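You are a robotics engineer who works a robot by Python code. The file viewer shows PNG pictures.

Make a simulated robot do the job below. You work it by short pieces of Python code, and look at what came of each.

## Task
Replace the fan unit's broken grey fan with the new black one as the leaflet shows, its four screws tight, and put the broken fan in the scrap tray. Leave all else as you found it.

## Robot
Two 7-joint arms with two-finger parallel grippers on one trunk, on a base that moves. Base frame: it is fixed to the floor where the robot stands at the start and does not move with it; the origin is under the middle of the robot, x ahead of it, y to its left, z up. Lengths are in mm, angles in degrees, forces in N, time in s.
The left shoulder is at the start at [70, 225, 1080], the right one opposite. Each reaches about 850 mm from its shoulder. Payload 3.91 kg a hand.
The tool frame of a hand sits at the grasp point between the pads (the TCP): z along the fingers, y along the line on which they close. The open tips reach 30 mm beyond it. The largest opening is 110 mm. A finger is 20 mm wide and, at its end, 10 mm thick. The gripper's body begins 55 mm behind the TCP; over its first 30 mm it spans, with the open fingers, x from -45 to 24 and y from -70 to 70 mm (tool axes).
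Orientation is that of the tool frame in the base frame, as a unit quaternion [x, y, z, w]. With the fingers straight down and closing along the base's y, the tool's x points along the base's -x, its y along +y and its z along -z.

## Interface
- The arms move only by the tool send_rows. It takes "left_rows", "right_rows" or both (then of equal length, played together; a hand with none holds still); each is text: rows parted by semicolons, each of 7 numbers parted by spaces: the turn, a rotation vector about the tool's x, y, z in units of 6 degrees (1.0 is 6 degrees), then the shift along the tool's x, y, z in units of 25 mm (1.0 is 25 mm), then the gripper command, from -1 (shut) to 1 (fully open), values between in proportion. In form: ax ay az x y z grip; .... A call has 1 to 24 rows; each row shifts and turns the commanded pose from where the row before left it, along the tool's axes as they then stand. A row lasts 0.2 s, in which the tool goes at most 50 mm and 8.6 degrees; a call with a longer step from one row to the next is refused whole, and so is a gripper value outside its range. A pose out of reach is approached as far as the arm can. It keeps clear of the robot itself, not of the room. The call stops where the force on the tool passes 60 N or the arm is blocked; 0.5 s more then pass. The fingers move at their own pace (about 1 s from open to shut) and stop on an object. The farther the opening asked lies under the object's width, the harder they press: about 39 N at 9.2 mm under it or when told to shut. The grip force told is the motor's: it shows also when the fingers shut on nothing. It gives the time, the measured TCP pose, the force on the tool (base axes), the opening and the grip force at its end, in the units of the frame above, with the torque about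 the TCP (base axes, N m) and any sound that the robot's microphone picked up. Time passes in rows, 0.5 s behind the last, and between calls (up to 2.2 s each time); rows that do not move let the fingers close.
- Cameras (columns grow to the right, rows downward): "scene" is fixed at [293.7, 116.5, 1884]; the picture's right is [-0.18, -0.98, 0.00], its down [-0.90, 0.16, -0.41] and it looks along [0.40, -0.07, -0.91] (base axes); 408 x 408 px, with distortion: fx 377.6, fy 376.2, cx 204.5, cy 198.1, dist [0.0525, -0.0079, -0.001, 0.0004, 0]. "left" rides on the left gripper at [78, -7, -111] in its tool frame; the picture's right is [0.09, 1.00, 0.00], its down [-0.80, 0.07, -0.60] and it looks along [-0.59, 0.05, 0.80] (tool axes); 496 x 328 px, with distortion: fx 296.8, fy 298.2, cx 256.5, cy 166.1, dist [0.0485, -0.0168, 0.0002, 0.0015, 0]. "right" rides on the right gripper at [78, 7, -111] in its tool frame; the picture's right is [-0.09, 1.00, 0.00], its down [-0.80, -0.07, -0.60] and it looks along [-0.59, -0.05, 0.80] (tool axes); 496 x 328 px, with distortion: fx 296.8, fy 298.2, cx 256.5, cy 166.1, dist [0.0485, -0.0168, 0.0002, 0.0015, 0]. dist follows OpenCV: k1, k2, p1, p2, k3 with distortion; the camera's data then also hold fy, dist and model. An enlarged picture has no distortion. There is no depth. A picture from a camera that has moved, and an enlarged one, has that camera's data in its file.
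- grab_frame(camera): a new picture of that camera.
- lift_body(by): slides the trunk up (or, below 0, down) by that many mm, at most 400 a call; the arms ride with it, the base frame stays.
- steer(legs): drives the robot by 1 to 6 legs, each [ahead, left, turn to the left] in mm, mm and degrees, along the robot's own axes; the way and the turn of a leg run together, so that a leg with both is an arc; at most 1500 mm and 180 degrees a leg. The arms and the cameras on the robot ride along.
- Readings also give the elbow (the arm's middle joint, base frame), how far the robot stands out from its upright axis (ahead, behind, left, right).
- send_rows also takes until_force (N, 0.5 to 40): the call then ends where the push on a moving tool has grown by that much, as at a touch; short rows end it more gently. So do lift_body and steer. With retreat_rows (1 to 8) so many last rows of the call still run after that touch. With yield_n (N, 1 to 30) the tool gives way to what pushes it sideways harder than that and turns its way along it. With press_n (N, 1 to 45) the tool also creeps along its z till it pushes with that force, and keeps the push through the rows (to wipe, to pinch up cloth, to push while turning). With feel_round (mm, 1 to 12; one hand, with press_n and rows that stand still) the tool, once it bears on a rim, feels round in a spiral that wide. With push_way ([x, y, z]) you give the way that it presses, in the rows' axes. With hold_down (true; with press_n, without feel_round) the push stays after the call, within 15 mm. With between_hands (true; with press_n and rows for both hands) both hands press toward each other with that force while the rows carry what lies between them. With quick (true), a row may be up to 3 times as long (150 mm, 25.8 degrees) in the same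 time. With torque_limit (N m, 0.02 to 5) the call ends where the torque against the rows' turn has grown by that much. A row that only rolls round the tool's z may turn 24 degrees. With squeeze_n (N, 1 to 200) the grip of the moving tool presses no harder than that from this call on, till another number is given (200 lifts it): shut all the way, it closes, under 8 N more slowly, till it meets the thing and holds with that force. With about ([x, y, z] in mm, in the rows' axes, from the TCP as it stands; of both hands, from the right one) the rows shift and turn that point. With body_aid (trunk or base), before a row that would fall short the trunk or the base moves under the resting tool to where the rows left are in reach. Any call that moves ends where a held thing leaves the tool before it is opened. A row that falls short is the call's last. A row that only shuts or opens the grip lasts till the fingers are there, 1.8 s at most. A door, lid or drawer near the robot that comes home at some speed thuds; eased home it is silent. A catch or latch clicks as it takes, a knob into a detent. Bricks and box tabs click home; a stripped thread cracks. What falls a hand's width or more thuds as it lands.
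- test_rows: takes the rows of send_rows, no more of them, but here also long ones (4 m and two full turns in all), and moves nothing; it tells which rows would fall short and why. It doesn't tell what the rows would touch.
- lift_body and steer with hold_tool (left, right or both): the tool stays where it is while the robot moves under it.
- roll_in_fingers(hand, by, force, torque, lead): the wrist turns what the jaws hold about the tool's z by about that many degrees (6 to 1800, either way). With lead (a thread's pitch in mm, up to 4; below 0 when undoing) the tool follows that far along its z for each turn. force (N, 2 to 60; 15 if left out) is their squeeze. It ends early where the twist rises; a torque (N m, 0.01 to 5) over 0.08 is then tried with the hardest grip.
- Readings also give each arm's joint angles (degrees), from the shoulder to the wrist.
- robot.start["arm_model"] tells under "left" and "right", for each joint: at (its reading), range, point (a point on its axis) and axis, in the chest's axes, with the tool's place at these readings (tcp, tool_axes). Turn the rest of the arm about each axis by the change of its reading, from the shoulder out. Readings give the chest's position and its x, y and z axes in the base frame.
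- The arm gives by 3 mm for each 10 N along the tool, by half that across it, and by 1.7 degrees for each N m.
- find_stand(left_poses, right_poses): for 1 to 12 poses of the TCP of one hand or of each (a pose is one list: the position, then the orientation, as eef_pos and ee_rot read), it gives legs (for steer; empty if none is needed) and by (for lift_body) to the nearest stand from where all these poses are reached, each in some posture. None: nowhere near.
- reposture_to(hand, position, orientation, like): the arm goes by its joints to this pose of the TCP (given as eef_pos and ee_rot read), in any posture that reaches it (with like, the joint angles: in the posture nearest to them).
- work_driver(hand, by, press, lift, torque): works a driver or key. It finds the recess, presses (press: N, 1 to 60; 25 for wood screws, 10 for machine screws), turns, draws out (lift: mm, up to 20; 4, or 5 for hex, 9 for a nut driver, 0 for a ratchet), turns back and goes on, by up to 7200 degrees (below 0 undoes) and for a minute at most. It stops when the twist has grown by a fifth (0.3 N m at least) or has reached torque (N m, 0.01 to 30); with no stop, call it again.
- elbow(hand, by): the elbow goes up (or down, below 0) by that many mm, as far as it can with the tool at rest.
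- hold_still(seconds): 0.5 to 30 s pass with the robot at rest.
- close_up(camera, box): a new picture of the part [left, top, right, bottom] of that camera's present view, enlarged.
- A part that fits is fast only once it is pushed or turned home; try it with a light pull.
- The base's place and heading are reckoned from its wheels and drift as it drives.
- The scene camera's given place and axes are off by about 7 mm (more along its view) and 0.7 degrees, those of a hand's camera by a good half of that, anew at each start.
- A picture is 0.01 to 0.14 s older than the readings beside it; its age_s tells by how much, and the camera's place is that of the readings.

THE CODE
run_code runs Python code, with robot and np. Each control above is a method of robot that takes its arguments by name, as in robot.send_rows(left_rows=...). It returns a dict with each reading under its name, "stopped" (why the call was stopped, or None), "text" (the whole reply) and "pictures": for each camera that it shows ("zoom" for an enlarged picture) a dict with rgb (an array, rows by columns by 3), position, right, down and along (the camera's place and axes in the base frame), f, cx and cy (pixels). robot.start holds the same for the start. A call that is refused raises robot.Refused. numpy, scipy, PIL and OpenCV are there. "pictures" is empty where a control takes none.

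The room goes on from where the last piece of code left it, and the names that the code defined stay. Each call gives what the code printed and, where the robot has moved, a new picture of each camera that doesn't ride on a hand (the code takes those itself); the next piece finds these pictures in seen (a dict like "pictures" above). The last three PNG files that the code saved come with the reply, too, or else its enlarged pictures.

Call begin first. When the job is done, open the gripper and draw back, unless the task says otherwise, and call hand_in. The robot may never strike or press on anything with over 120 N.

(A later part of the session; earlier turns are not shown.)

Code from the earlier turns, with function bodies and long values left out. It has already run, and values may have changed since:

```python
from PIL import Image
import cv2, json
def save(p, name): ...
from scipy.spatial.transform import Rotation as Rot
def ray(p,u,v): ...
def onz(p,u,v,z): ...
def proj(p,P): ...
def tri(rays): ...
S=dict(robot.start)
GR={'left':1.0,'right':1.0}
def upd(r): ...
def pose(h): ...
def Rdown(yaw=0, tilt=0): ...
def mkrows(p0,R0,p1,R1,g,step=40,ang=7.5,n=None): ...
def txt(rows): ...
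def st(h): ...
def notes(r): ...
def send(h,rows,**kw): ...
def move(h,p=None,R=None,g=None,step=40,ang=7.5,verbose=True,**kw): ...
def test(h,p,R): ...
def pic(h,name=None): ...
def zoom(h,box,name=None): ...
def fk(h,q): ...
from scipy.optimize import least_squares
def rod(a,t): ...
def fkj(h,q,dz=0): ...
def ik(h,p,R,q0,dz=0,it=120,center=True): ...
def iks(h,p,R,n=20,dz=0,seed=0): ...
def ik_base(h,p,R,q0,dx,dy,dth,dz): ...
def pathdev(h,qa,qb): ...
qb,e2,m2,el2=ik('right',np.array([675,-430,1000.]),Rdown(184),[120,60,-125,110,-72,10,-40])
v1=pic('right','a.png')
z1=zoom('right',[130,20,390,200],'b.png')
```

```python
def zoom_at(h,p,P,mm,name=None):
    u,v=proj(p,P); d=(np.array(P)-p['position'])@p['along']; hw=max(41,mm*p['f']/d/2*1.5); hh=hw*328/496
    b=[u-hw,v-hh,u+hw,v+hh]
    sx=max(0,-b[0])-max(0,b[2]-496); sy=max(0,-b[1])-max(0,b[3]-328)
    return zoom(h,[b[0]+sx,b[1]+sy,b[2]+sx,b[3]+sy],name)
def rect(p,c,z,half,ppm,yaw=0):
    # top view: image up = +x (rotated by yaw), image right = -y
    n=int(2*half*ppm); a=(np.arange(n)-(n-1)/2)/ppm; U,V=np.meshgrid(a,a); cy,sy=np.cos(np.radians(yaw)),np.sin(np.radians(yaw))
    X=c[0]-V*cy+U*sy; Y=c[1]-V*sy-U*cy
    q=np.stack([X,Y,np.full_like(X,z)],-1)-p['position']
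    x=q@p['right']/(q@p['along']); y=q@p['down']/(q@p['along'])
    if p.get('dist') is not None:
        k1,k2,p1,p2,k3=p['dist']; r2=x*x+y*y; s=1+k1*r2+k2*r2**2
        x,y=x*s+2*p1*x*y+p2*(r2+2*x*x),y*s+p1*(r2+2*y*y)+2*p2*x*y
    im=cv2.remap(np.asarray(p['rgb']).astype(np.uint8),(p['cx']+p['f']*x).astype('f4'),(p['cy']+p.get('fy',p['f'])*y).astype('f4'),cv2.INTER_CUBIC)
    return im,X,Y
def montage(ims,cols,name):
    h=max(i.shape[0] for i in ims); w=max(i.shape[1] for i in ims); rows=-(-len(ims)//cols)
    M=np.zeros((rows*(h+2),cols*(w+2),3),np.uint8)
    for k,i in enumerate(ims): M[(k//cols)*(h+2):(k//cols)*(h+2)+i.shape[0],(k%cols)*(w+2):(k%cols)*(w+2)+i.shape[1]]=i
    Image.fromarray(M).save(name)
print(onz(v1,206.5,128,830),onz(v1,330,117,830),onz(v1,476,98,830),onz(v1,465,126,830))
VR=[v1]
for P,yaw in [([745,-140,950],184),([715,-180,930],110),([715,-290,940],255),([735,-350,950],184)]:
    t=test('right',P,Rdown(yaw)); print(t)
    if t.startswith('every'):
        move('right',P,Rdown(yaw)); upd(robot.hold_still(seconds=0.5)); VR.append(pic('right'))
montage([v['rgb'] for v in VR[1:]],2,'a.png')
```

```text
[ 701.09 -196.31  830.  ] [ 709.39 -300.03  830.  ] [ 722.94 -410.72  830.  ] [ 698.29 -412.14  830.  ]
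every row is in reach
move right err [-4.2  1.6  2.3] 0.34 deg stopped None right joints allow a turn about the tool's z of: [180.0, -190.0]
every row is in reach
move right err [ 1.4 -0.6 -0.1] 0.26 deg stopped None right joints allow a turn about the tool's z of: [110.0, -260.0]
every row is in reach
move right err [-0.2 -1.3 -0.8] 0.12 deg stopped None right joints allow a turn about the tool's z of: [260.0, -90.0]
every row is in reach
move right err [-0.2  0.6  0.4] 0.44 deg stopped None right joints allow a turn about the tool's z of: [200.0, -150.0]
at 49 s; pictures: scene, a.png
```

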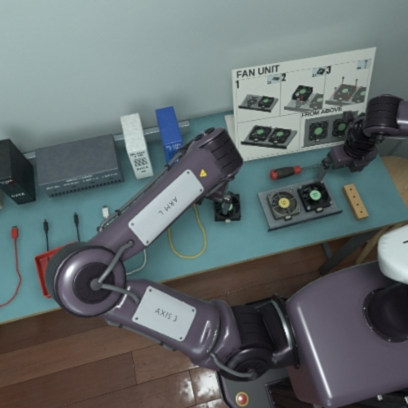

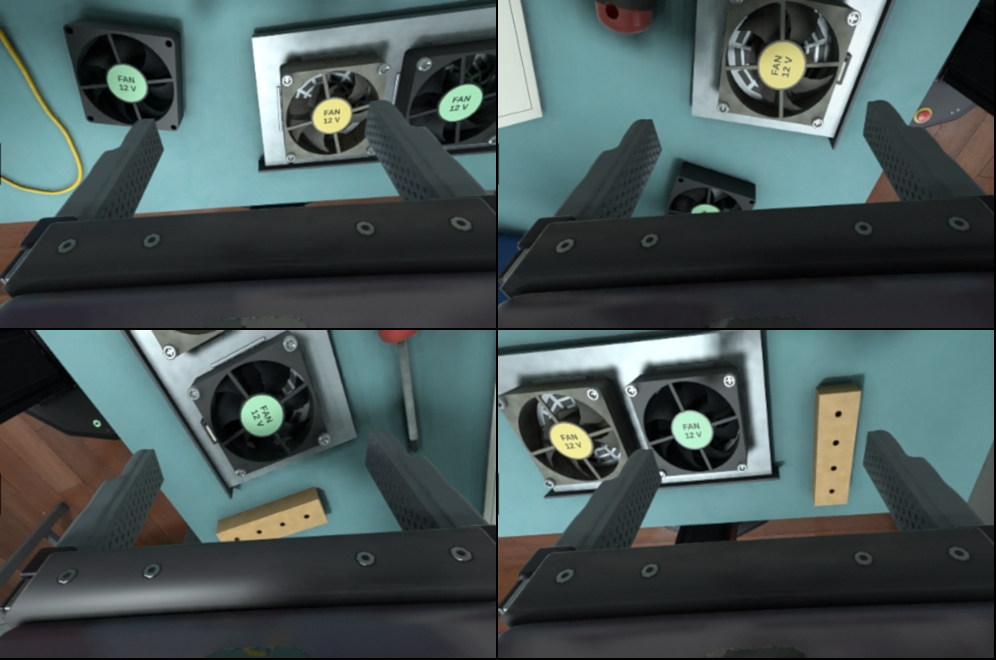

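```python
LM={'Y':np.array([701,-196.3,830.]),'G':np.array([709.4,-300,830.]),'N':onz(VR[1],126,84,826)}
for i,uv in enumerate([(340,84),(337,113),(335,138),(333,161)]): LM['B%d'%i]=onz(VR[4],*uv,830)
print(LM)
for P,yaw,tilt in [([705,-255,930],90,0),([705,-180,935],270,0),([690,-230,960],184,20),([735,-250,930],184,-20),([760,-260,1010],184,0),([700,-330,930],110,0)]:
    t=test('right',P,Rdown(yaw,tilt)); print(t)
    if t.startswith('every'):
        move('right',P,Rdown(yaw,tilt)); upd(robot.hold_still(seconds=0.5)); VR.append(pic('right'))
montage([v['rgb'] for v in VR[5:]],2,'a.png')
```

```text
{'Y': array([ 701. , -196.3,  830. ]), 'G': array([ 709.4, -300. ,  830. ]), 'N': array([731.18, -29.4 , 826.  ]), 'B0': array([ 723.81, -415.4 ,  830.  ]), 'B1': array([ 698.66, -416.81,  830.  ]), 'B2': array([ 674.17, -418.66,  830.  ]), 'B3': array([ 648.94, -420.37,  830.  ])}
every row is in reach
move right err [0.3 1.3 0.7] 0.48 deg stopped None right joints allow a turn about the tool's z of: [90.0, -270.0]
every row is in reach
move right err [-0.1 -0.3  0. ] 0.38 deg stopped None right joints allow a turn about the tool's z of: [260.0, -100.0]
every row is in reach
move right err [-1.7 -0.3 -2.5] 0.35 deg stopped None right joints allow a turn about the tool's z of: [160.0, -190.0]
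every row is in reach
move right err [3.  0.6 1.8] 0.41 deg stopped None right joints allow a turn about the tool's z of: [200.0, -160.0]
every row is in reach
move right err [ 0.4  1.7 -0.8] 0.23 deg stopped None right joints allow a turn about the tool's z of: [190.0, -160.0]
every row is in reach
move right err [-0.2 -1.6  0.5] 0.16 deg stopped None right joints allow a turn about the tool's z of: [120.0, -230.0]
at 69 s; pictures: scene, a.png
```

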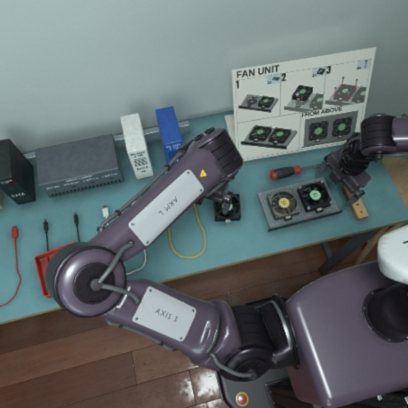

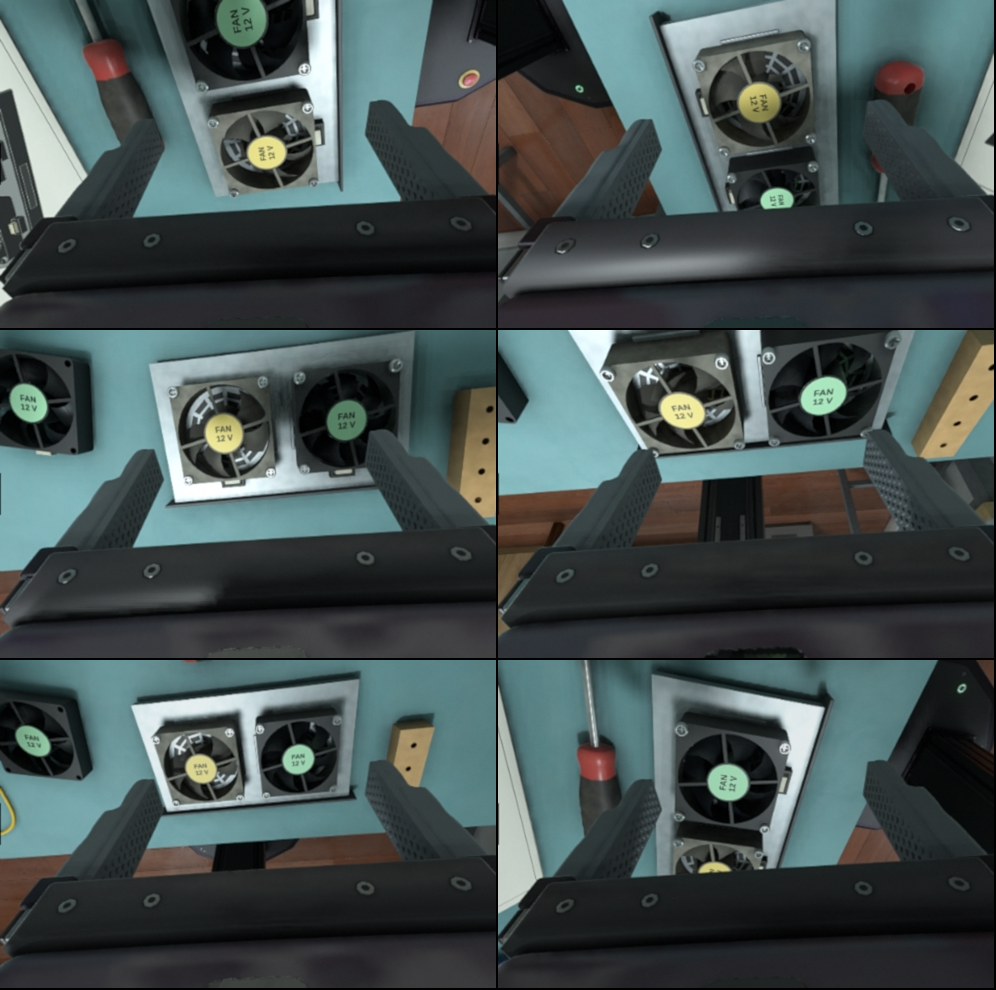

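```python
from scipy import ndimage as ndi
def fitcirc(x,y):
    A=np.c_[2*x,2*y,np.ones(len(x))]; s=np.linalg.lstsq(A,x*x+y*y,rcond=None)[0]; return s[0],s[1],np.sqrt(s[2]+s[0]**2+s[1]**2)
def det_label(p,P):
    u,v=proj(p,P)
    if not(20<u<476 and 15<v<190): return None
    im,X,Y=rect(p,P,P[2],26,5); g=im[...,1].astype(float); c=g.shape[0]//2
    hi=np.percentile(g[c-30:c+30,c-30:c+30],70); m=g>(hi+30)/2
    m=ndi.binary_fill_holes(m); m=ndi.binary_opening(m,cv2.getStructuringElement(cv2.MORPH_ELLIPSE,(35,35)))
    L,n=ndi.label(m)
    if L[c,c]==0: return None
    m=L==L[c,c]; e=m&~ndi.binary_erosion(m); x,y=X[e],Y[e]; k=np.ones(len(x),bool)
    for i in range(4):
        a,b,r=fitcirc(x[k],y[k]); d=np.hypot(x-a,y-b)-r; k=np.abs(d)<max(0.35,1.5*d[k].std())
    if d.std()>0.5 or not 13<r<17: return None
    return proj(p,[a,b,P[2]]),r,d.std()
def det_hole(p,P):
    u,v=proj(p,P)
    if not(5<u<491 and 5<v<195): return None
    im,X,Y=rect(p,P,P[2],9,8); g=im[...,0].astype(float); hi=np.median(g)
    if hi<110: return None
    w=np.clip((hi-g)/hi-0.25,0,1); L,n=ndi.label(w>0.1); best=None
    for l in range(1,n+1):
        m=L==l; A=m.sum()/64
        if 8<A<40 and not(m[0].any() or m[-1].any() or m[:,0].any() or m[:,-1].any()): best=(np.average(X[m],weights=w[m]),np.average(Y[m],weights=w[m]),np.sqrt(A/np.pi))
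    if best is None: return None
    return proj(p,[best[0],best[1],P[2]]),best[2],0
def corr(p,x):
    Rc=np.array([p['right'],p['down'],p['along']]).T; q=dict(p)
    R2=Rc@Rot.from_rotvec(np.radians(x[3:6])).as_matrix(); q['position']=p['position']+Rc@x[:3]; q['right'],q['down'],q['along']=R2.T
    return q
def detect(V,LM,x):
    obs=[]
    for i,p in enumerate(V):
        for k,P in LM.items():
            d=(det_hole if k[0]=='B' else det_label)(corr(p,x),P)
            if d is not None: obs.append((i,k,d[0],d[1]))
    return obs
def bundle(V,obs,LM,x0,fix=False):
    ks=[] if fix else sorted({o[1] for o in obs})
    def f(x):
        L=dict(LM); L.update({k:x[6+3*j:9+3*j] for j,k in enumerate(ks)}); C=[corr(p,x[:6]) for p in V]
        return np.r_[np.concatenate([proj(C[i],L[k])-uv for i,k,uv,_ in obs]),x[:3]/4*.3,x[3:6]/.4*.3]
    s=least_squares(f,np.r_[x0,np.concatenate([LM[k] for k in ks]) if ks else []],loss='soft_l1',f_scale=.5)
    L=dict(LM); L.update({k:s.x[6+3*j:9+3*j] for j,k in enumerate(ks)})
    return s.x[:6],L,s.fun[:-6].reshape(-1,2)
xR=np.zeros(6)
for it in range(2):
    obs=detect(VR,LM,xR); xR,LM,res=bundle(VR,obs,LM,xR)
print(xR,LM)
for o,e in zip(obs,res): print(o[0],o[1],o[2],'%.2f'%o[3],e)
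```

```text
[-1.44  2.82 -0.06  0.5   0.04 -0.61] {'Y': array([ 703.84, -197.38,  838.64]), 'G': array([ 713.82, -296.96,  839.13]), 'N': array([727.57, -24.99, 820.14]), 'B0': array([ 719.52, -416.8 ,  819.39]), 'B1': array([ 694.85, -418.07,  822.13]), 'B2': array([ 669.23, -419.95,  822.22]), 'B3': array([ 643.33, -422.1 ,  822.35])}
0 G [329.79 116.88] 15.60 [1.25 0.47]
0 B0 [475.71  98.07] 2.76 [0.27 0.08]
0 B1 [465.07 126.41] 2.67 [1.85 0.24]
0 B2 [455.64 151.66] 2.68 [1.84 0.07]
1 Y [331.37 116.05] 16.16 [0.86 2.08]
1 G [459.68 103.08] 15.54 [0.35 2.3 ]
1 N [126.98  83.6 ] 16.12 [0.07 0.14]
2 Y [283.39  66.25] 15.86 [-0.92  0.12]
3 G [261.43  85.65] 15.42 [ 1.19 -0.78]
3 B0 [306.17 186.09] 2.65 [ 0.3  -1.09]
3 B1 [282.06 193.9 ] 2.51 [ 1.43 -0.12]
4 Y [ 72.95 111.  ] 16.12 [-0.04  1.1 ]
4 G [193.8  100.25] 16.15 [-0.15  1.06]
4 B0 [339.9   83.64] 2.72 [0.38 0.86]
4 B1 [337.4  112.47] 2.68 [0.37 0.74]
4 B2 [335.22 137.96] 2.65 [0.24 0.67]
4 B3 [333.35 160.84] 2.55 [0.34 0.81]
5 Y [266.3 152.8] 16.18 [-0.16 -1.2 ]
6 Y [260.42 102.49] 16.03 [-1.26 -0.04]
7 Y [223.43 103.85] 16.04 [-0.8  -0.43]
7 G [346.09  90.2 ] 15.46 [-0.98 -0.02]
7 N [28.26 72.9 ] 15.91 [-1.09  0.17]
7 B1 [485.14 110.81] 2.76 [-1.15  0.02]
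7 B2 [481.14 141.09] 2.75 [-1.14 -0.4 ]
7 B3 [477.49 169.69] 2.63 [-0.86 -0.41]
8 Y [184.28  81.44] 16.24 [ 0.02 -0.6 ]
8 G [324.62  66.67] 15.60 [-0.68 -0.31]
8 B1 [475.13  67.53] 2.68 [-0.31 -0.03]
8 B2 [458.76  93.26] 2.62 [-0.21 -0.1 ]
8 B3 [444.84 114.95] 2.52 [0.22 0.05]
9 G [297.8   99.47] 15.91 [ 0.18 -0.25]
9 N [32.89 81.12] 16.05 [ 1.02 -1.64]
9 B0 [413.27  85.  ] 2.70 [-0.7 -0.2]
9 B1 [407.83 108.36] 2.65 [-0.06 -0.31]
10 G [229.75 122.81] 15.72 [ 0.07 -0.97]
at 69 s; pictures: none, as the robot has not moved
```

```python
for p in VR:
    t,R=p['tcp']; print(R.inv().apply(p['position']-t),np.round(R.inv().apply(p['along']),4).tolist())
VT=[]
for P in ([745,-240,940],[745,-245,940],[750,-240,940],[745,-240,950],[745,-240,940],[740,-240,940]):
    move('right',P,Rdown(184),verbose=False); p=pic('right'); upd(robot.hold_still(seconds=1)); p2=pic('right'); VT+= [p,p2]
    for q in (p,p2):
        c=corr(q,xR); print(q['tcp'][0],[ (k,np.round(proj(c,LM[k])-d[0],2).tolist()) for k in('Y','G','B1') for d in [(det_hole if k[0]=='B' else det_label)(c,LM[k])] if d is not None],S['chest position'])
```

```text
[  77.88    5.33 -111.27] [-0.5922, -0.0526, 0.8041]
[  78.41    5.08 -113.28] [-0.5914, -0.052, 0.8047]
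[  78.69    7.95 -109.9 ] [-0.5916, -0.0522, 0.8045]
[  77.11    5.72 -110.83] [-0.5929, -0.0532, 0.8034]
[  78.83    7.4  -109.59] [-0.5918, -0.0521, 0.8044]
[  78.23    7.39 -110.28] [-0.5907, -0.0537, 0.8051]
[  77.34    7.56 -111.  ] [-0.5904, -0.0543, 0.8054]
[  79.32    7.49 -110.81] [-0.5932, -0.0511, 0.8034]
[  78.22    7.03 -111.57] [-0.592, -0.0531, 0.8041]
[  78.4     7.4  -112.34] [-0.5939, -0.0547, 0.8027]
[  79.48    6.51 -111.02] [-0.5935, -0.0527, 0.803]
[ 743.7 -239.4  939.3] [('G', [-2.05, 1.03]), ('B1', [-2.33, 0.96])] [273.9, -181.0, 1176.5]
[ 743.6 -239.3  939.2] [('G', [-1.98, 0.98]), ('B1', [-2.35, 0.99])] [273.9, -181.0, 1176.5]
[ 745.4 -247.1  940.6] [('G', [0.69, -0.32]), ('B1', [0.8, -0.42])] [273.9, -181.1, 1176.7]
[ 745.3 -246.8  940.6] [('G', [0.75, -0.33]), ('B1', [0.78, -0.41])] [273.9, -181.1, 1176.7]
[ 749.6 -240.8  939.4] [('G', [0.75, -0.86]), ('B1', [1.31, -0.88])] [274.0, -181.0, 1176.7]
[ 749.4 -240.5  939.7] [('G', [0.27, 1.96]), ('B1', [0.52, 2.05])] [274.0, -181.0, 1176.7]
[ 745.7 -238.3  950.4] [('G', [-0.68, -0.63]), ('B1', [-0.97, -0.8])] [273.9, -181.0, 1176.7]
[ 745.8 -238.6  950.2] [('G', [-0.66, -0.61]), ('B1', [-0.96, -0.71])] [273.9, -181.0, 1176.7]
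[ 745.7 -241.9  940.9] [('G', [-0.44, 0.43]), ('B1', [0.16, 0.14])] [273.9, -181.0, 1176.7]
[ 745.6 -241.7  941.1] [('G', [-0.53, 0.46]), ('B1', [0.01, 0.16])] [273.9, -181.0, 1176.7]
[ 740.5 -239.5  940. ] [('G', [-2.56, -0.33]), ('B1', [-2.17, -0.33])] [273.9, -181.0, 1176.7]
[ 740.5 -239.6  939.7] [('G', [-2.62, -0.23]), ('B1', [-2.27, -0.2])] [273.9, -181.0, 1176.7]
at 81 s; pictures: scene
```

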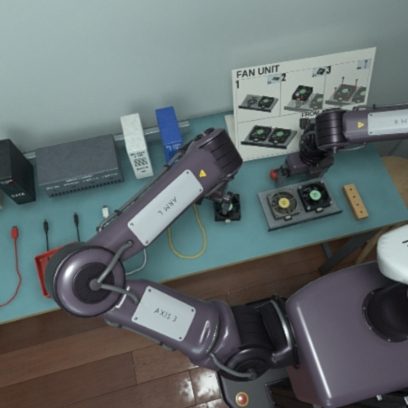

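```python
CMD={h:pose(h) for h in('left','right')}
def integ(p,R,rows):
    for r in rows:
        p=p+R.apply(np.array(r[3:6])*25); R=R*Rot.from_rotvec(np.radians(np.array(r[:3])*6))
    return p,R
def blend(h,k):
    p,R=CMD[h]; pm,Rm=pose(h); CMD[h]=(p+k*(pm-p),R*Rot.from_rotvec(k*(R.inv()*Rm).as_rotvec()))
def go(h,p=None,R=None,g=None,step=40,ang=7.5,k=0.2,verbose=True,extra=0,**kw):
    p0,R0=CMD[h]
    p=p0 if p is None else np.array(p,float); R=R0 if R is None else R
    g=GR[h] if g is None else g
    rows=mkrows(p0,R0,p,R,g,step,ang)+[[0]*6+[g]]*extra
    for i in range(0,len(rows),24):
        r=send(h,rows[i:i+24],**kw)
        if r['stopped']: break
    p2,R2=pose(h); e=p2-p; ea=np.degrees((R2*R.inv()).as_rotvec())
    if r['stopped'] or np.linalg.norm(e)>5 or np.linalg.norm(ea)>1.5: CMD[h]=pose(h)
    else: CMD[h]=(p,R); blend(h,k)
    if verbose or r['stopped']: print('go',h,'at',p2,'err',e,ea,'F',S[h+'_wrist_force'],'w',S[h+'_gripper_width'],'stopped',r['stopped'],[n for n in notes(r).split(' | ') if 'joints allow' not in n])
    return r
def relerr(q):
    c=corr(q,xR); return [(k,np.round(proj(c,LM[k])-d[0],2).tolist(),np.round(d[0],2).tolist()) for k in('G','B1') for d in [(det_hole if k[0]=='B' else det_label)(c,LM[k])] if d is not None]
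for P,yaw in (([745,-250,940],184),([745,-255,940],184),([745,-250,940],184),([700,-200,980],150),([745,-250,940],184),([760,-330,940],220),([745,-250,940],184),([745,-250,930],184),([745,-250,940],184)):
    go('right',P,Rdown(yaw),k=0)
    if P==[745,-250,940]: print(relerr(pic('right')))
```

```text
go right at [ 742.1 -252.   939.3] err [-2.9 -2.  -0.7] [-0.   -0.    0.01] F [0.4, 0.4, 0.0] w 110.4 stopped None []
[('G', [0.04, -0.28], [317.47, 114.8]), ('B1', [-0.21, -0.47], [454.91, 124.87])]
go right at [ 743.8 -255.5  940.3] err [-1.2 -0.5  0.3] [-0.   -0.    0.01] F [-0.5, -0.3, 0.0] w 110.4 stopped None []
go right at [ 743.4 -249.2  938.7] err [-1.6  0.8 -1.3] [-0.11 -0.    0.01] F [-0.6, 0.7, -0.7] w 110.4 stopped None []
[('G', [-1.11, 0.1], [319.84, 116.7]), ('B1', [-0.94, 0.07], [456.73, 126.44])]
go right at [ 698.1 -197.5  979.4] err [-1.9  2.5 -0.6] [-0.28 -0.16 -0.27] F [-1.0, -1.3, 0.1] w 110.4 stopped None []
go right at [ 746.6 -249.   939.7] err [ 1.6  1.  -0.3] [-0.23  0.11  0.01] F [-1.0, -1.0, -0.1] w 110.4 stopped None []
[('G', [-1.7, 0.26], [319.4, 118.02]), ('B1', [-1.35, 0.07], [455.45, 127.44])]
go right at [ 761.1 -332.7  939.2] err [ 1.1 -2.7 -0.8] [ 0.04 -0.11  0.13] F [0.0, -0.3, -1.6] w 110.4 stopped None []
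go right at [ 743.3 -248.2  941.3] err [-1.7  1.8  1.3] [ 0.11  0.23 -0.22] F [0.4, -0.7, -0.3] w 110.4 stopped None []
[('G', [-2.37, 0.94], [320.96, 113.15]), ('B1', [-1.97, 0.96], [458.52, 122.43])]
go right at [ 743.7 -249.8  929.9] err [-1.3  0.2 -0.1] [ 0.11  0.12 -0.1 ] F [-0.5, 0.9, -0.2] w 110.4 stopped None []
go right at [ 744.1 -251.1  940.9] err [-0.9 -1.1  0.9] [ 0.11  0.12 -0.1 ] F [0.3, 0.3, 0.4] w 110.4 stopped None []
[('G', [-1.61, 0.18], [319.35, 115.29]), ('B1', [-1.72, 0.2], [456.66, 124.81])]
at 91 s; pictures: scene
```

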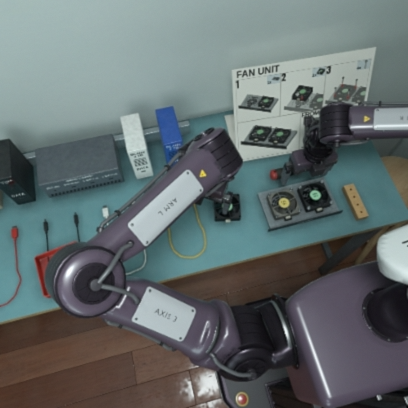

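```python
def avgcam(p,h):
    # average the camera reading with the one implied by the TCP reading
    t,R=p['tcp']; off=np.array([78.3,7 if h=='right' else -7,-111.]); q=dict(p); q['position']=(p['position']+t+R.apply(off))/2; return q
def bundle2(V,obs,LM,x0,h,fix=False,sp=0.65,sa=0.1,spx=0.15):
    ks=[] if fix else sorted({o[1] for o in obs}); n=len(V); V=[avgcam(p,h) for p in V]; nk=6+3*len(ks)
    def f(x):
        L=dict(LM); L.update({k:x[6+3*j:9+3*j] for j,k in enumerate(ks)}); D=x[nk:].reshape(n,6); C=[corr(corr(p,x[:6]),d) for p,d in zip(V,D)]
        return np.r_[np.concatenate([proj(C[i],L[k])-uv for i,k,uv,_ in obs])/spx,x[:3]/4,x[3:6]/.4,(D/[sp,sp,sp,sa,sa,sa]).ravel()]
    s=least_squares(f,np.r_[x0,np.concatenate([LM[k] for k in ks]) if ks else [],np.zeros(6*n)],loss='soft_l1',f_scale=2.5)
    L=dict(LM); L.update({k:s.x[6+3*j:9+3*j] for j,k in enumerate(ks)}); D=s.x[nk:].reshape(n,6)
    sd=np.sqrt(np.diag(np.linalg.inv(s.jac.T@s.jac)))
    return s.x[:6],L,s.fun[:2*len(obs)].reshape(-1,2)*spx,[corr(corr(p,s.x[:6]),d) for p,d in zip(V,D)],D,sd[:nk]
VR2=VR+VT[::2]
obs=detect(VR2,LM,xR); xR,LM,res,CR,D,sd=bundle2(VR2,obs,LM,xR,'right')
print(xR,LM,sd,res.std(0)); print(D)
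ims=[rect(CR[i],LM['Y'],LM['Y'][2]+2.5,55,4.5)[0] for i in (0,2,5,6,7,8)]
montage(ims,3,'a.png')
```

```text
[-2.19  0.06  0.93  0.09 -0.   -0.05] {'Y': array([ 704.51, -196.89,  836.98]), 'G': array([ 713.71, -296.57,  837.86]), 'N': array([730.19, -28.82, 823.29]), 'B0': array([ 719.22, -415.53,  821.27]), 'B1': array([ 693.42, -417.37,  821.38]), 'B2': array([ 667.43, -419.29,  821.37]), 'B3': array([ 641.38, -421.17,  821.33])} [0.62 1.24 1.37 0.21 0.14 0.16 0.6  0.75 1.63 0.61 0.77 1.63 0.65 0.8  1.67 0.71 0.83 1.72 0.35 0.37 1.51 0.72 1.05 1.85 0.34 0.35 1.53] [0.04 0.04]
[[ 0.18  0.4  -0.1  -0.03  0.06 -0.04]
 [ 0.02  0.6   0.07 -0.06  0.04  0.07]
 [-0.54  0.04  0.06 -0.   -0.04 -0.01]
 [ 0.26  0.01 -0.07  0.    0.05 -0.04]
 [ 0.09  0.8  -0.02 -0.06  0.03 -0.04]
 [ 0.17 -0.5  -0.03  0.05  0.02 -0.  ]
 [ 0.34  0.02 -0.   -0.    0.03  0.01]
 [-0.17 -0.37 -0.31  0.04 -0.08  0.03]
 [-0.32 -0.45 -0.11  0.01 -0.06  0.06]
 [ 0.38 -0.41  0.33  0.04  0.    0.  ]
 [ 0.24 -0.23 -0.01  0.02  0.02  0.01]
 [-0.13  0.18  0.29 -0.03 -0.03  0.03]
 [ 0.17 -0.08  0.21 -0.   -0.   -0.01]
 [-0.1   0.08 -0.2   0.    0.01 -0.01]
 [ 0.45 -0.    0.2   0.01  0.   -0.02]
 [-0.14 -0.04 -0.23  0.02  0.02 -0.04]
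 [-1.18  0.03 -0.06 -0.   -0.07  0.01]]
at 91 s; pictures: a.png
```

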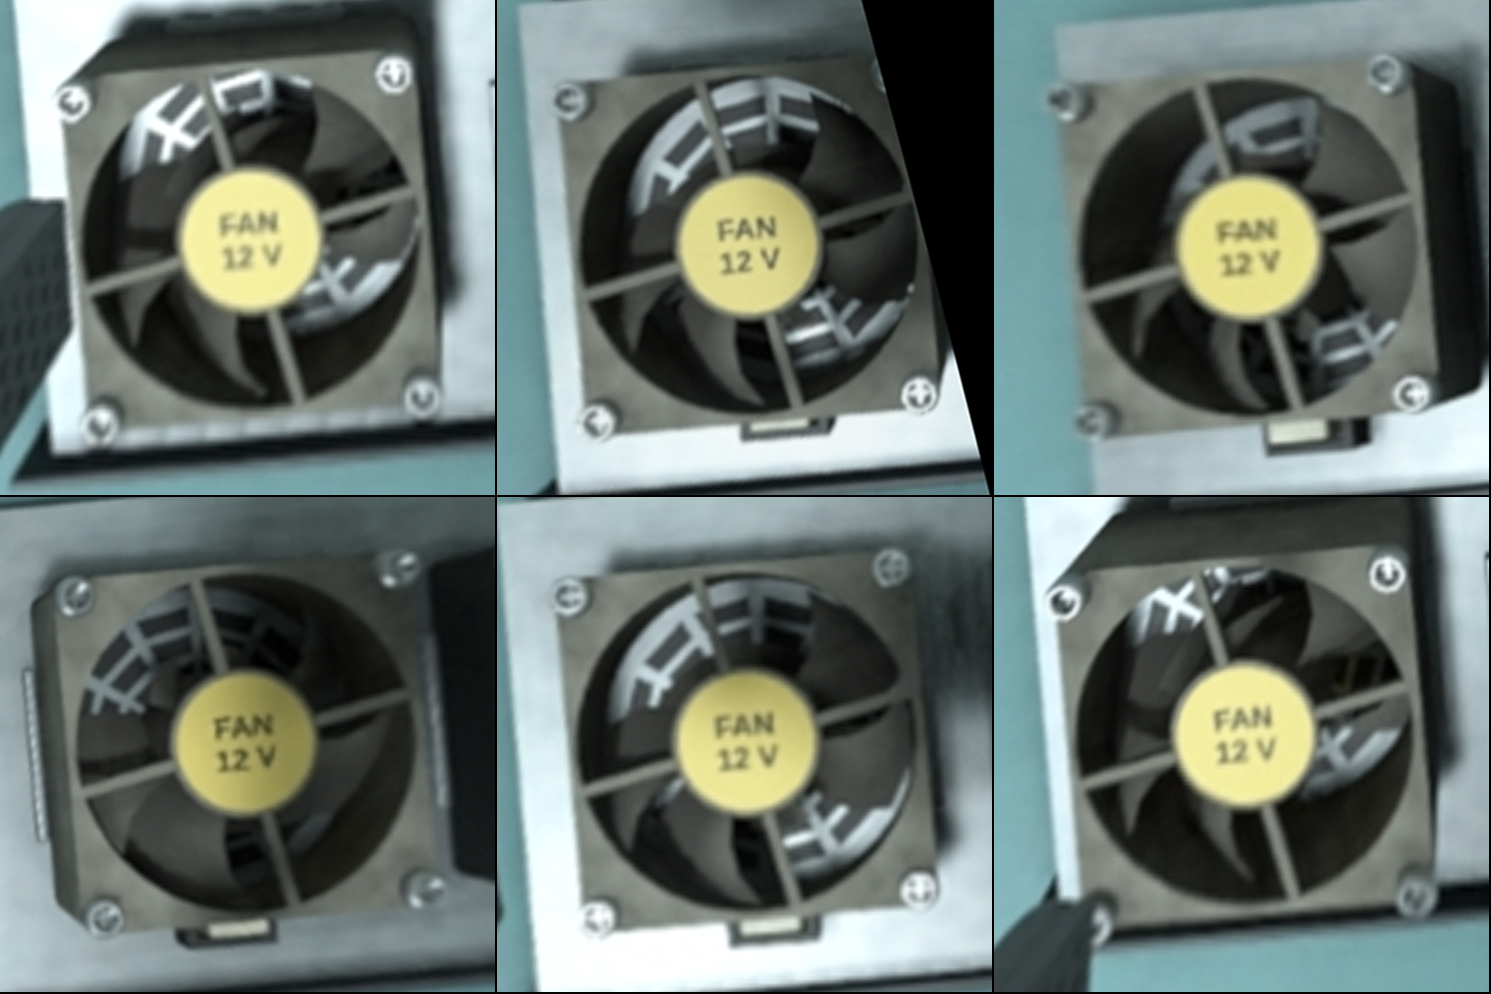

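```python
def cam(h,name=None):
    p=pic(h,name); return corr(avgcam(p,h),XC[h])
XC={'right':xR,'left':np.zeros(6)}
go('right',[775,-350,960],Rdown(94)); st('right')
d1=cam('right')
go('right',[775,-290,960],Rdown(94))
d2=cam('right')
go('right',[780,-230,960],Rdown(274))
d3=cam('right')
def grid(p,c,z,half,ppm,stepmm=10,yaw=0):
    im,X,Y=rect(p,c,z,half,ppm,yaw); im=im.copy(); n=im.shape[0]
    for x in np.arange(np.ceil((c[0]-half)/stepmm)*stepmm,c[0]+half,stepmm):
        v=int(round((n-1)/2-(x-c[0])*ppm)); cv2.line(im,(0,v),(8,v),(255,255,0),1); cv2.putText(im,'%g'%x,(10,v+4),0,.35,(255,255,0),1)
        for y in np.arange(np.ceil((c[1]-half)/stepmm)*stepmm,c[1]+half,stepmm):
            u=int(round((n-1)/2-(y-c[1])*ppm)); cv2.circle(im,(u,v),1,(255,0,255),-1)
    for y in np.arange(np.ceil((c[1]-half)/stepmm)*stepmm,c[1]+half,stepmm):
        u=int(round((n-1)/2-(y-c[1])*ppm)); cv2.line(im,(u,0),(u,8),(255,255,0),1); cv2.putText(im,'%g'%y,(u-16,20),0,.35,(255,255,0),1)
    return im
montage([grid(d,[810,-280],810,130,2.6,20) for d in(d1,d2,d3)],2,'a.png')
```

```text
go right at [ 773.1 -349.5  958.6] err [-1.9  0.5 -1.4] [-0.09  0.24 -0.03] F [0.0, 0.1, 0.0] w 110.4 stopped None []
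right p [ 773.1 -349.5  958.6] z [-0.004, -0.002, -1.0] y [-0.998, -0.069, 0.004] F [0.0, 0.1, 0.0] T [0.01, 0.01, 0.0] w 110.4 gf 0.0 J [118.7, 39.8, -120.1, 101.7, -75.0, 19.0, 58.9] t 94.2
go right at [ 773.4 -290.   961.4] err [-1.6  0.   1.4] [-0.09  0.24 -0.03] F [0.6, -0.6, -0.4] w 110.4 stopped None []
go right at [ 778.5 -254.2  961. ] err [ -1.5 -24.2   1. ] [ 0.08  0.26 71.3 ] F [-0.6, -1.1, 0.8] w 110.4 stopped None ['right hand out of reach, approached as far as the arm can: row 15 (row 15: joint 5, 7 at its end (1 is at the shoulder); short by 2.0 mm and 4.0 degrees)']
at 99 s; pictures: scene, a.png
```

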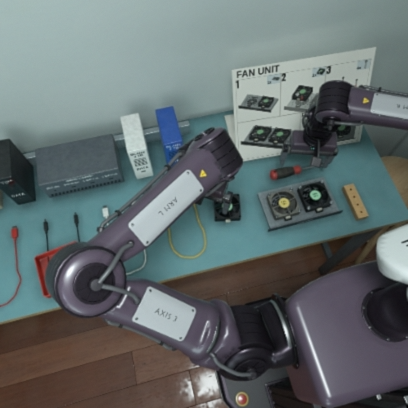

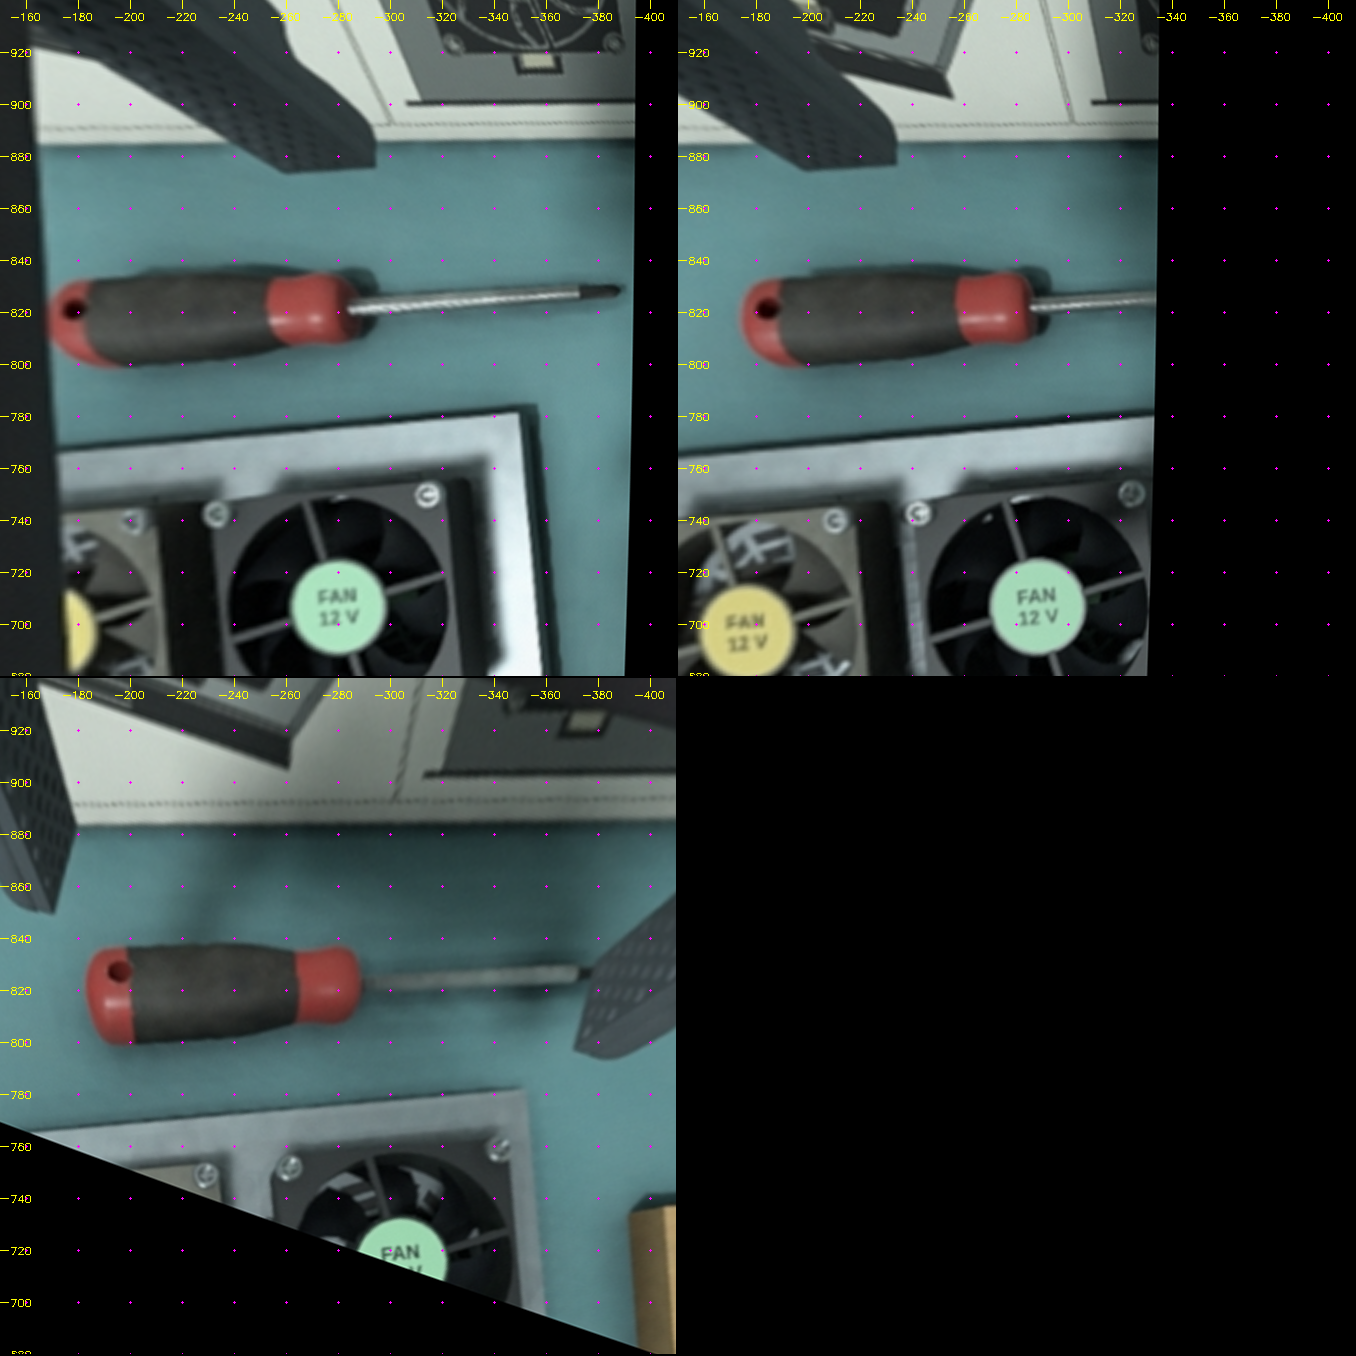

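```python
go('right',[740,-330,960],Rdown(94))
go('right',[680,-418,900],Rdown(184),g=-1,extra=3); st('right')
c=cam('right','a.png')
r=go('right',[680,-418,862],Rdown(184))
r=go('right',[680,-418,845],Rdown(184),step=1.5,until_force=2); st('right')
c2=cam('right'); zc=zoom('right',[200,80,320,160],'b.png')
r=upd(robot.hold_still(seconds=0.5)); st('right')
go('right',[680,-418,900],Rdown(184))
```

```text
go right at [ 741.6 -328.6  958.8] err [ 1.6  1.4 -1.2] [0.08 0.08 0.3 ] F [0.0, 0.1, 0.3] w 110.4 stopped None []
go right at [ 681.5 -419.8  896.8] err [ 1.5 -1.8 -3.2] [ 0.23 -0.11  0.24] F [-0.4, -0.2, 0.3] w 0.0 stopped None []
right p [ 681.5 -419.8  896.8] z [0.002, 0.004, -1.0] y [0.074, -0.997, -0.004] F [-0.4, -0.2, 0.3] T [0.0, 0.01, -0.01] w 0.0 gf 30.0 J [121.4, 59.8, -131.1, 122.5, -70.3, 5.7, -31.9] t 105.2
go right at [ 680.7 -419.3  860.6] err [ 0.7 -1.3 -1.4] [ 0.23 -0.11  0.24] F [-0.4, 0.1, -0.3] w 0.0 stopped None []
go right at [ 681.4 -418.6  852.4] err [ 1.4 -0.6  7.4] [ 0.23 -0.11  0.24] F [0.7, 0.6, 0.0] w 0.0 stopped stopped in row 8 (right hand): the force on the tool changed by as much as was asked; the commanded pose now lies on the row's line, as far along as the tool got ["stopped in row 8 (right hand): the force on the tool changed by as much as was asked; the commanded pose now lies on the row's line, as far along as the tool got"]
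right p [ 681.4 -418.6  852.4] z [0.002, 0.004, -1.0] y [0.074, -0.997, -0.004] F [0.7, 0.6, 0.0] T [0.03, 0.02, 0.0] w 0.0 gf 30.4 J [109.4, 60.4, -126.1, 119.5, -68.4, -1.1, -34.1] t 108.6
right p [ 681.3 -418.7  852.6] z [0.002, 0.004, -1.0] y [0.074, -0.997, -0.004] F [-0.1, 0.0, -0.8] T [0.01, 0.01, 0.0] w 0.0 gf 30.3 J [109.4, 60.5, -126.1, 119.5, -68.4, -1.1, -34.1] t 109.1
go right at [ 680.6 -415.5  900.5] err [0.6 2.5 0.5] [-0.11 -0.12  0.01] F [0.3, -0.3, -0.4] w 0.0 stopped None []
at 110 s; pictures: scene, a.png, b.png
```

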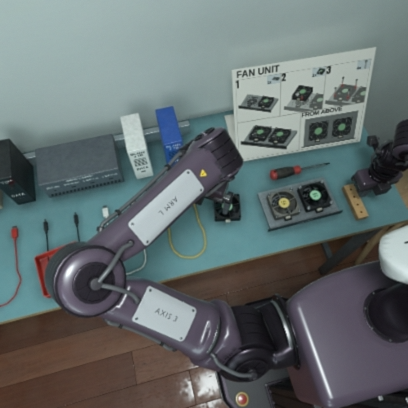

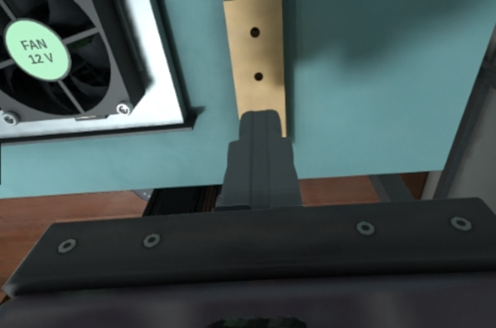

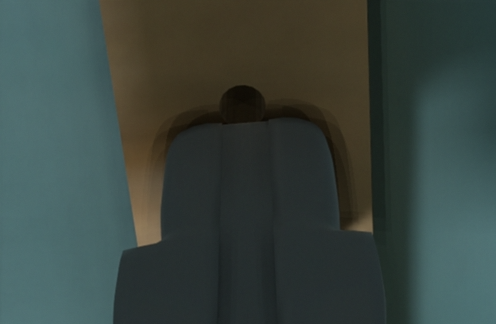

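```python
def gw(w): return w/55-1
go('right',[760,-330,930],Rdown(120),g=gw(52))
go('right',[821,-274,880],Rdown(93),step=25); st('right')
c=cam('right','a.png')
montage([grid(c,[820,-250],814,70,4,10)],1,'b.png')
```

```text
go right at [ 760.9 -328.6  930. ] err [0.9 1.4 0. ] [-0.26  0.02 -0.16] F [0.2, -0.8, -0.1] w 51.9 stopped None []
go right at [ 821.2 -274.   879.6] err [ 0.2  0.  -0.4] [-0.08 -0.08 -0.08] F [0.7, -0.1, 0.5] w 51.9 stopped None []
right p [ 821.2 -274.   879.6] z [0.001, -0.001, -1.0] y [-0.999, -0.051, -0.001] F [0.7, -0.1, 0.5] T [0.01, -0.01, 0.04] w 51.9 gf 0.0 J [102.9, 23.5, -116.9, 82.4, -70.0, 14.1, 59.9] t 114.5
at 114 s; pictures: scene, a.png, b.png
```

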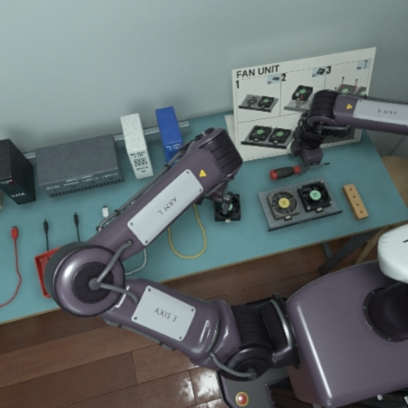

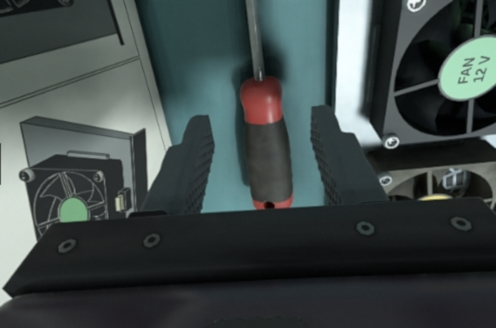

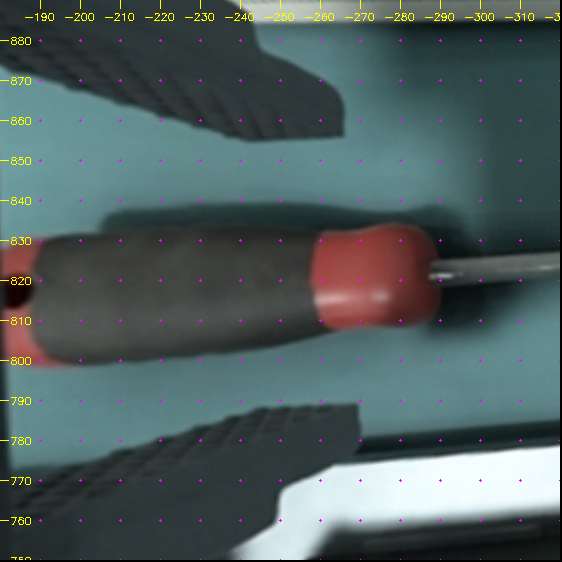

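```python
r=go('right',[820.7,-272,833],Rdown(93),step=5,until_force=5)
if not r['stopped']:
    go('right',g=-1,extra=1); st('right')
    go('right',[820,-272,870],step=10); st('right')
    c=cam('right','a.png')
```

```text
go right at [ 822.5 -273.4  831.2] err [ 1.8 -1.4 -1.8] [-0.24 -0.09  0.16] F [-0.9, -0.4, 0.3] w 51.9 stopped None []
go right at [ 822.  -272.9  831.5] err [ 0.94 -0.62 -1.14] [-0.28  0.01  0.13] F [0.9, 0.3, 0.1] w 26.3 stopped None []
right p [ 822.  -272.9  831.5] z [0.0, -0.006, -1.0] y [-0.998, -0.055, 0.0] F [0.9, 0.3, 0.1] T [0.02, 0.0, -0.01] w 26.3 gf 39.4 J [97.4, 21.9, -118.2, 79.1, -66.3, 11.1, 59.0] t 118.1
go right at [ 820.4 -271.4  869.2] err [ 0.4  0.6 -0.8] [-0.22  0.01  0.1 ] F [-0.6, -0.4, -0.6] w 26.3 stopped None []
right p [ 820.4 -271.4  869.2] z [0.0, -0.006, -1.0] y [-0.998, -0.055, 0.0] F [-0.6, -0.4, -0.6] T [0.0, -0.03, 0.03] w 26.3 gf 39.2 J [101.1, 23.3, -116.0, 81.6, -70.1, 12.9, 59.4] t 119.3
at 119 s; pictures: scene, a.png
```

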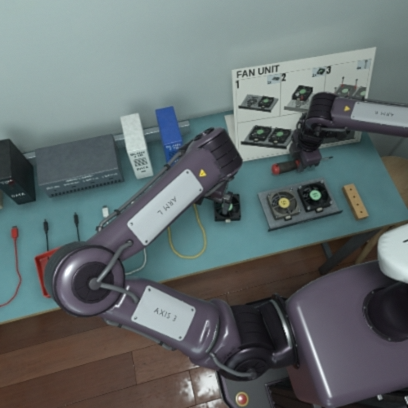

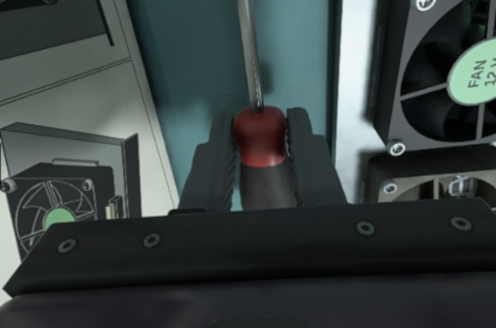

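```python
DRV_HOME=(np.array([820.7,-272,833]),Rdown(93))
go('right',[790,-290,930],step=25)
go('right',[720,-420,960],step=30); st('right')
VL=[]
CMD['left']=pose('left')
for P,yaw,tilt in [([745,-100,960],184,0),([745,-190,940],184,0),([705,-160,935],270,0),([720,-130,935],230,0),([700,-200,960],184,18),([735,-190,940],184,-18),([715,-215,935],140,0),([700,-225,935],95,0),([715,-80,935],110,0)]:
    t=test('left',P,Rdown(yaw,tilt)); print(t[:150])
    if t.startswith('every'):
        go('left',P,Rdown(yaw,tilt),extra=1); VL.append(pic('left'))
montage([v['rgb'] for v in VL],3,'a.png')
```

```text
go right at [ 791.1 -289.4  929.9] err [ 1.1  0.6 -0.1] [-0.18  0.01  0.08] F [0.2, 0.2, -1.1] w 26.3 stopped None []
go right at [ 717.9 -420.3  960. ] err [-2.1 -0.3  0. ] [-0.14  0.    0.07] F [-0.4, -0.7, -1.1] w 26.3 stopped None []
right p [ 717.9 -420.3  960. ] z [0.0, -0.006, -1.0] y [-0.998, -0.055, 0.0] F [-0.4, -0.7, -1.1] T [-0.02, -0.01, 0.01] w 26.3 gf 38.8 J [126.6, 56.2, -125.6, 115.6, -78.1, 15.4, 56.0] t 122.5
every row is in reach
go left at [ 744.1 -100.8  959.2] err [-0.9 -0.8 -0.8] [-0.    0.11  0.24] F [-0.9, -0.3, 0.1] w 110.1 stopped None []
every row is in reach
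go left at [ 743.7 -190.   940.9] err [-1.3  0.   0.9] [-0.    0.11  0.13] F [-0.1, 0.2, 0.3] w 110.1 stopped None []
every row is in reach
go left at [ 705.6 -160.4  935.4] err [ 0.6 -0.4  0.4] [-0.16 -0.16  0.  ] F [-1.1, -0.3, -0.3] w 110.1 stopped None []
every row is in reach
go left at [ 721.1 -128.3  936.2] err [1.1 1.7 1.2] [-0.1   0.21  0.05] F [-0.4, 0.5, 0.1] w 110.1 stopped None []
every row is in reach
go left at [ 699.6 -198.2  959.6] err [-0.4  1.8 -0.4] [-0.02 -0.19 -0.18] F [-0.4, -0.1, -0.2] w 110.1 stopped None []
every row is in reach
go left at [ 734.9 -189.2  942.5] err [-0.1  0.8  2.5] [ 0.03 -0.04 -0.17] F [0.7, 0.0, 0.1] w 110.1 stopped None []
every row is in reach
go left at [ 717.  -217.8  935.7] err [ 2.  -2.8  0.7] [ 0.32 -0.12 -0.13] F [-0.7, -0.4, 0.3] w 110.1 stopped None []
every row is in reach
go left at [ 702.2 -225.9  934.3] err [ 2.2 -0.9 -0.7] [ 0.25 -0.07 -0.22] F [0.5, 0.2, 0.6] w 110.1 stopped None []
every row is in reach
go left at [714.1 -79.5 932.6] err [-0.9  0.5 -2.4] [-0.2  -0.28 -0.3 ] F [-0.1, -0.2, 0.1] w 110.1 stopped None []
at 139 s; pictures: scene, a.png
```

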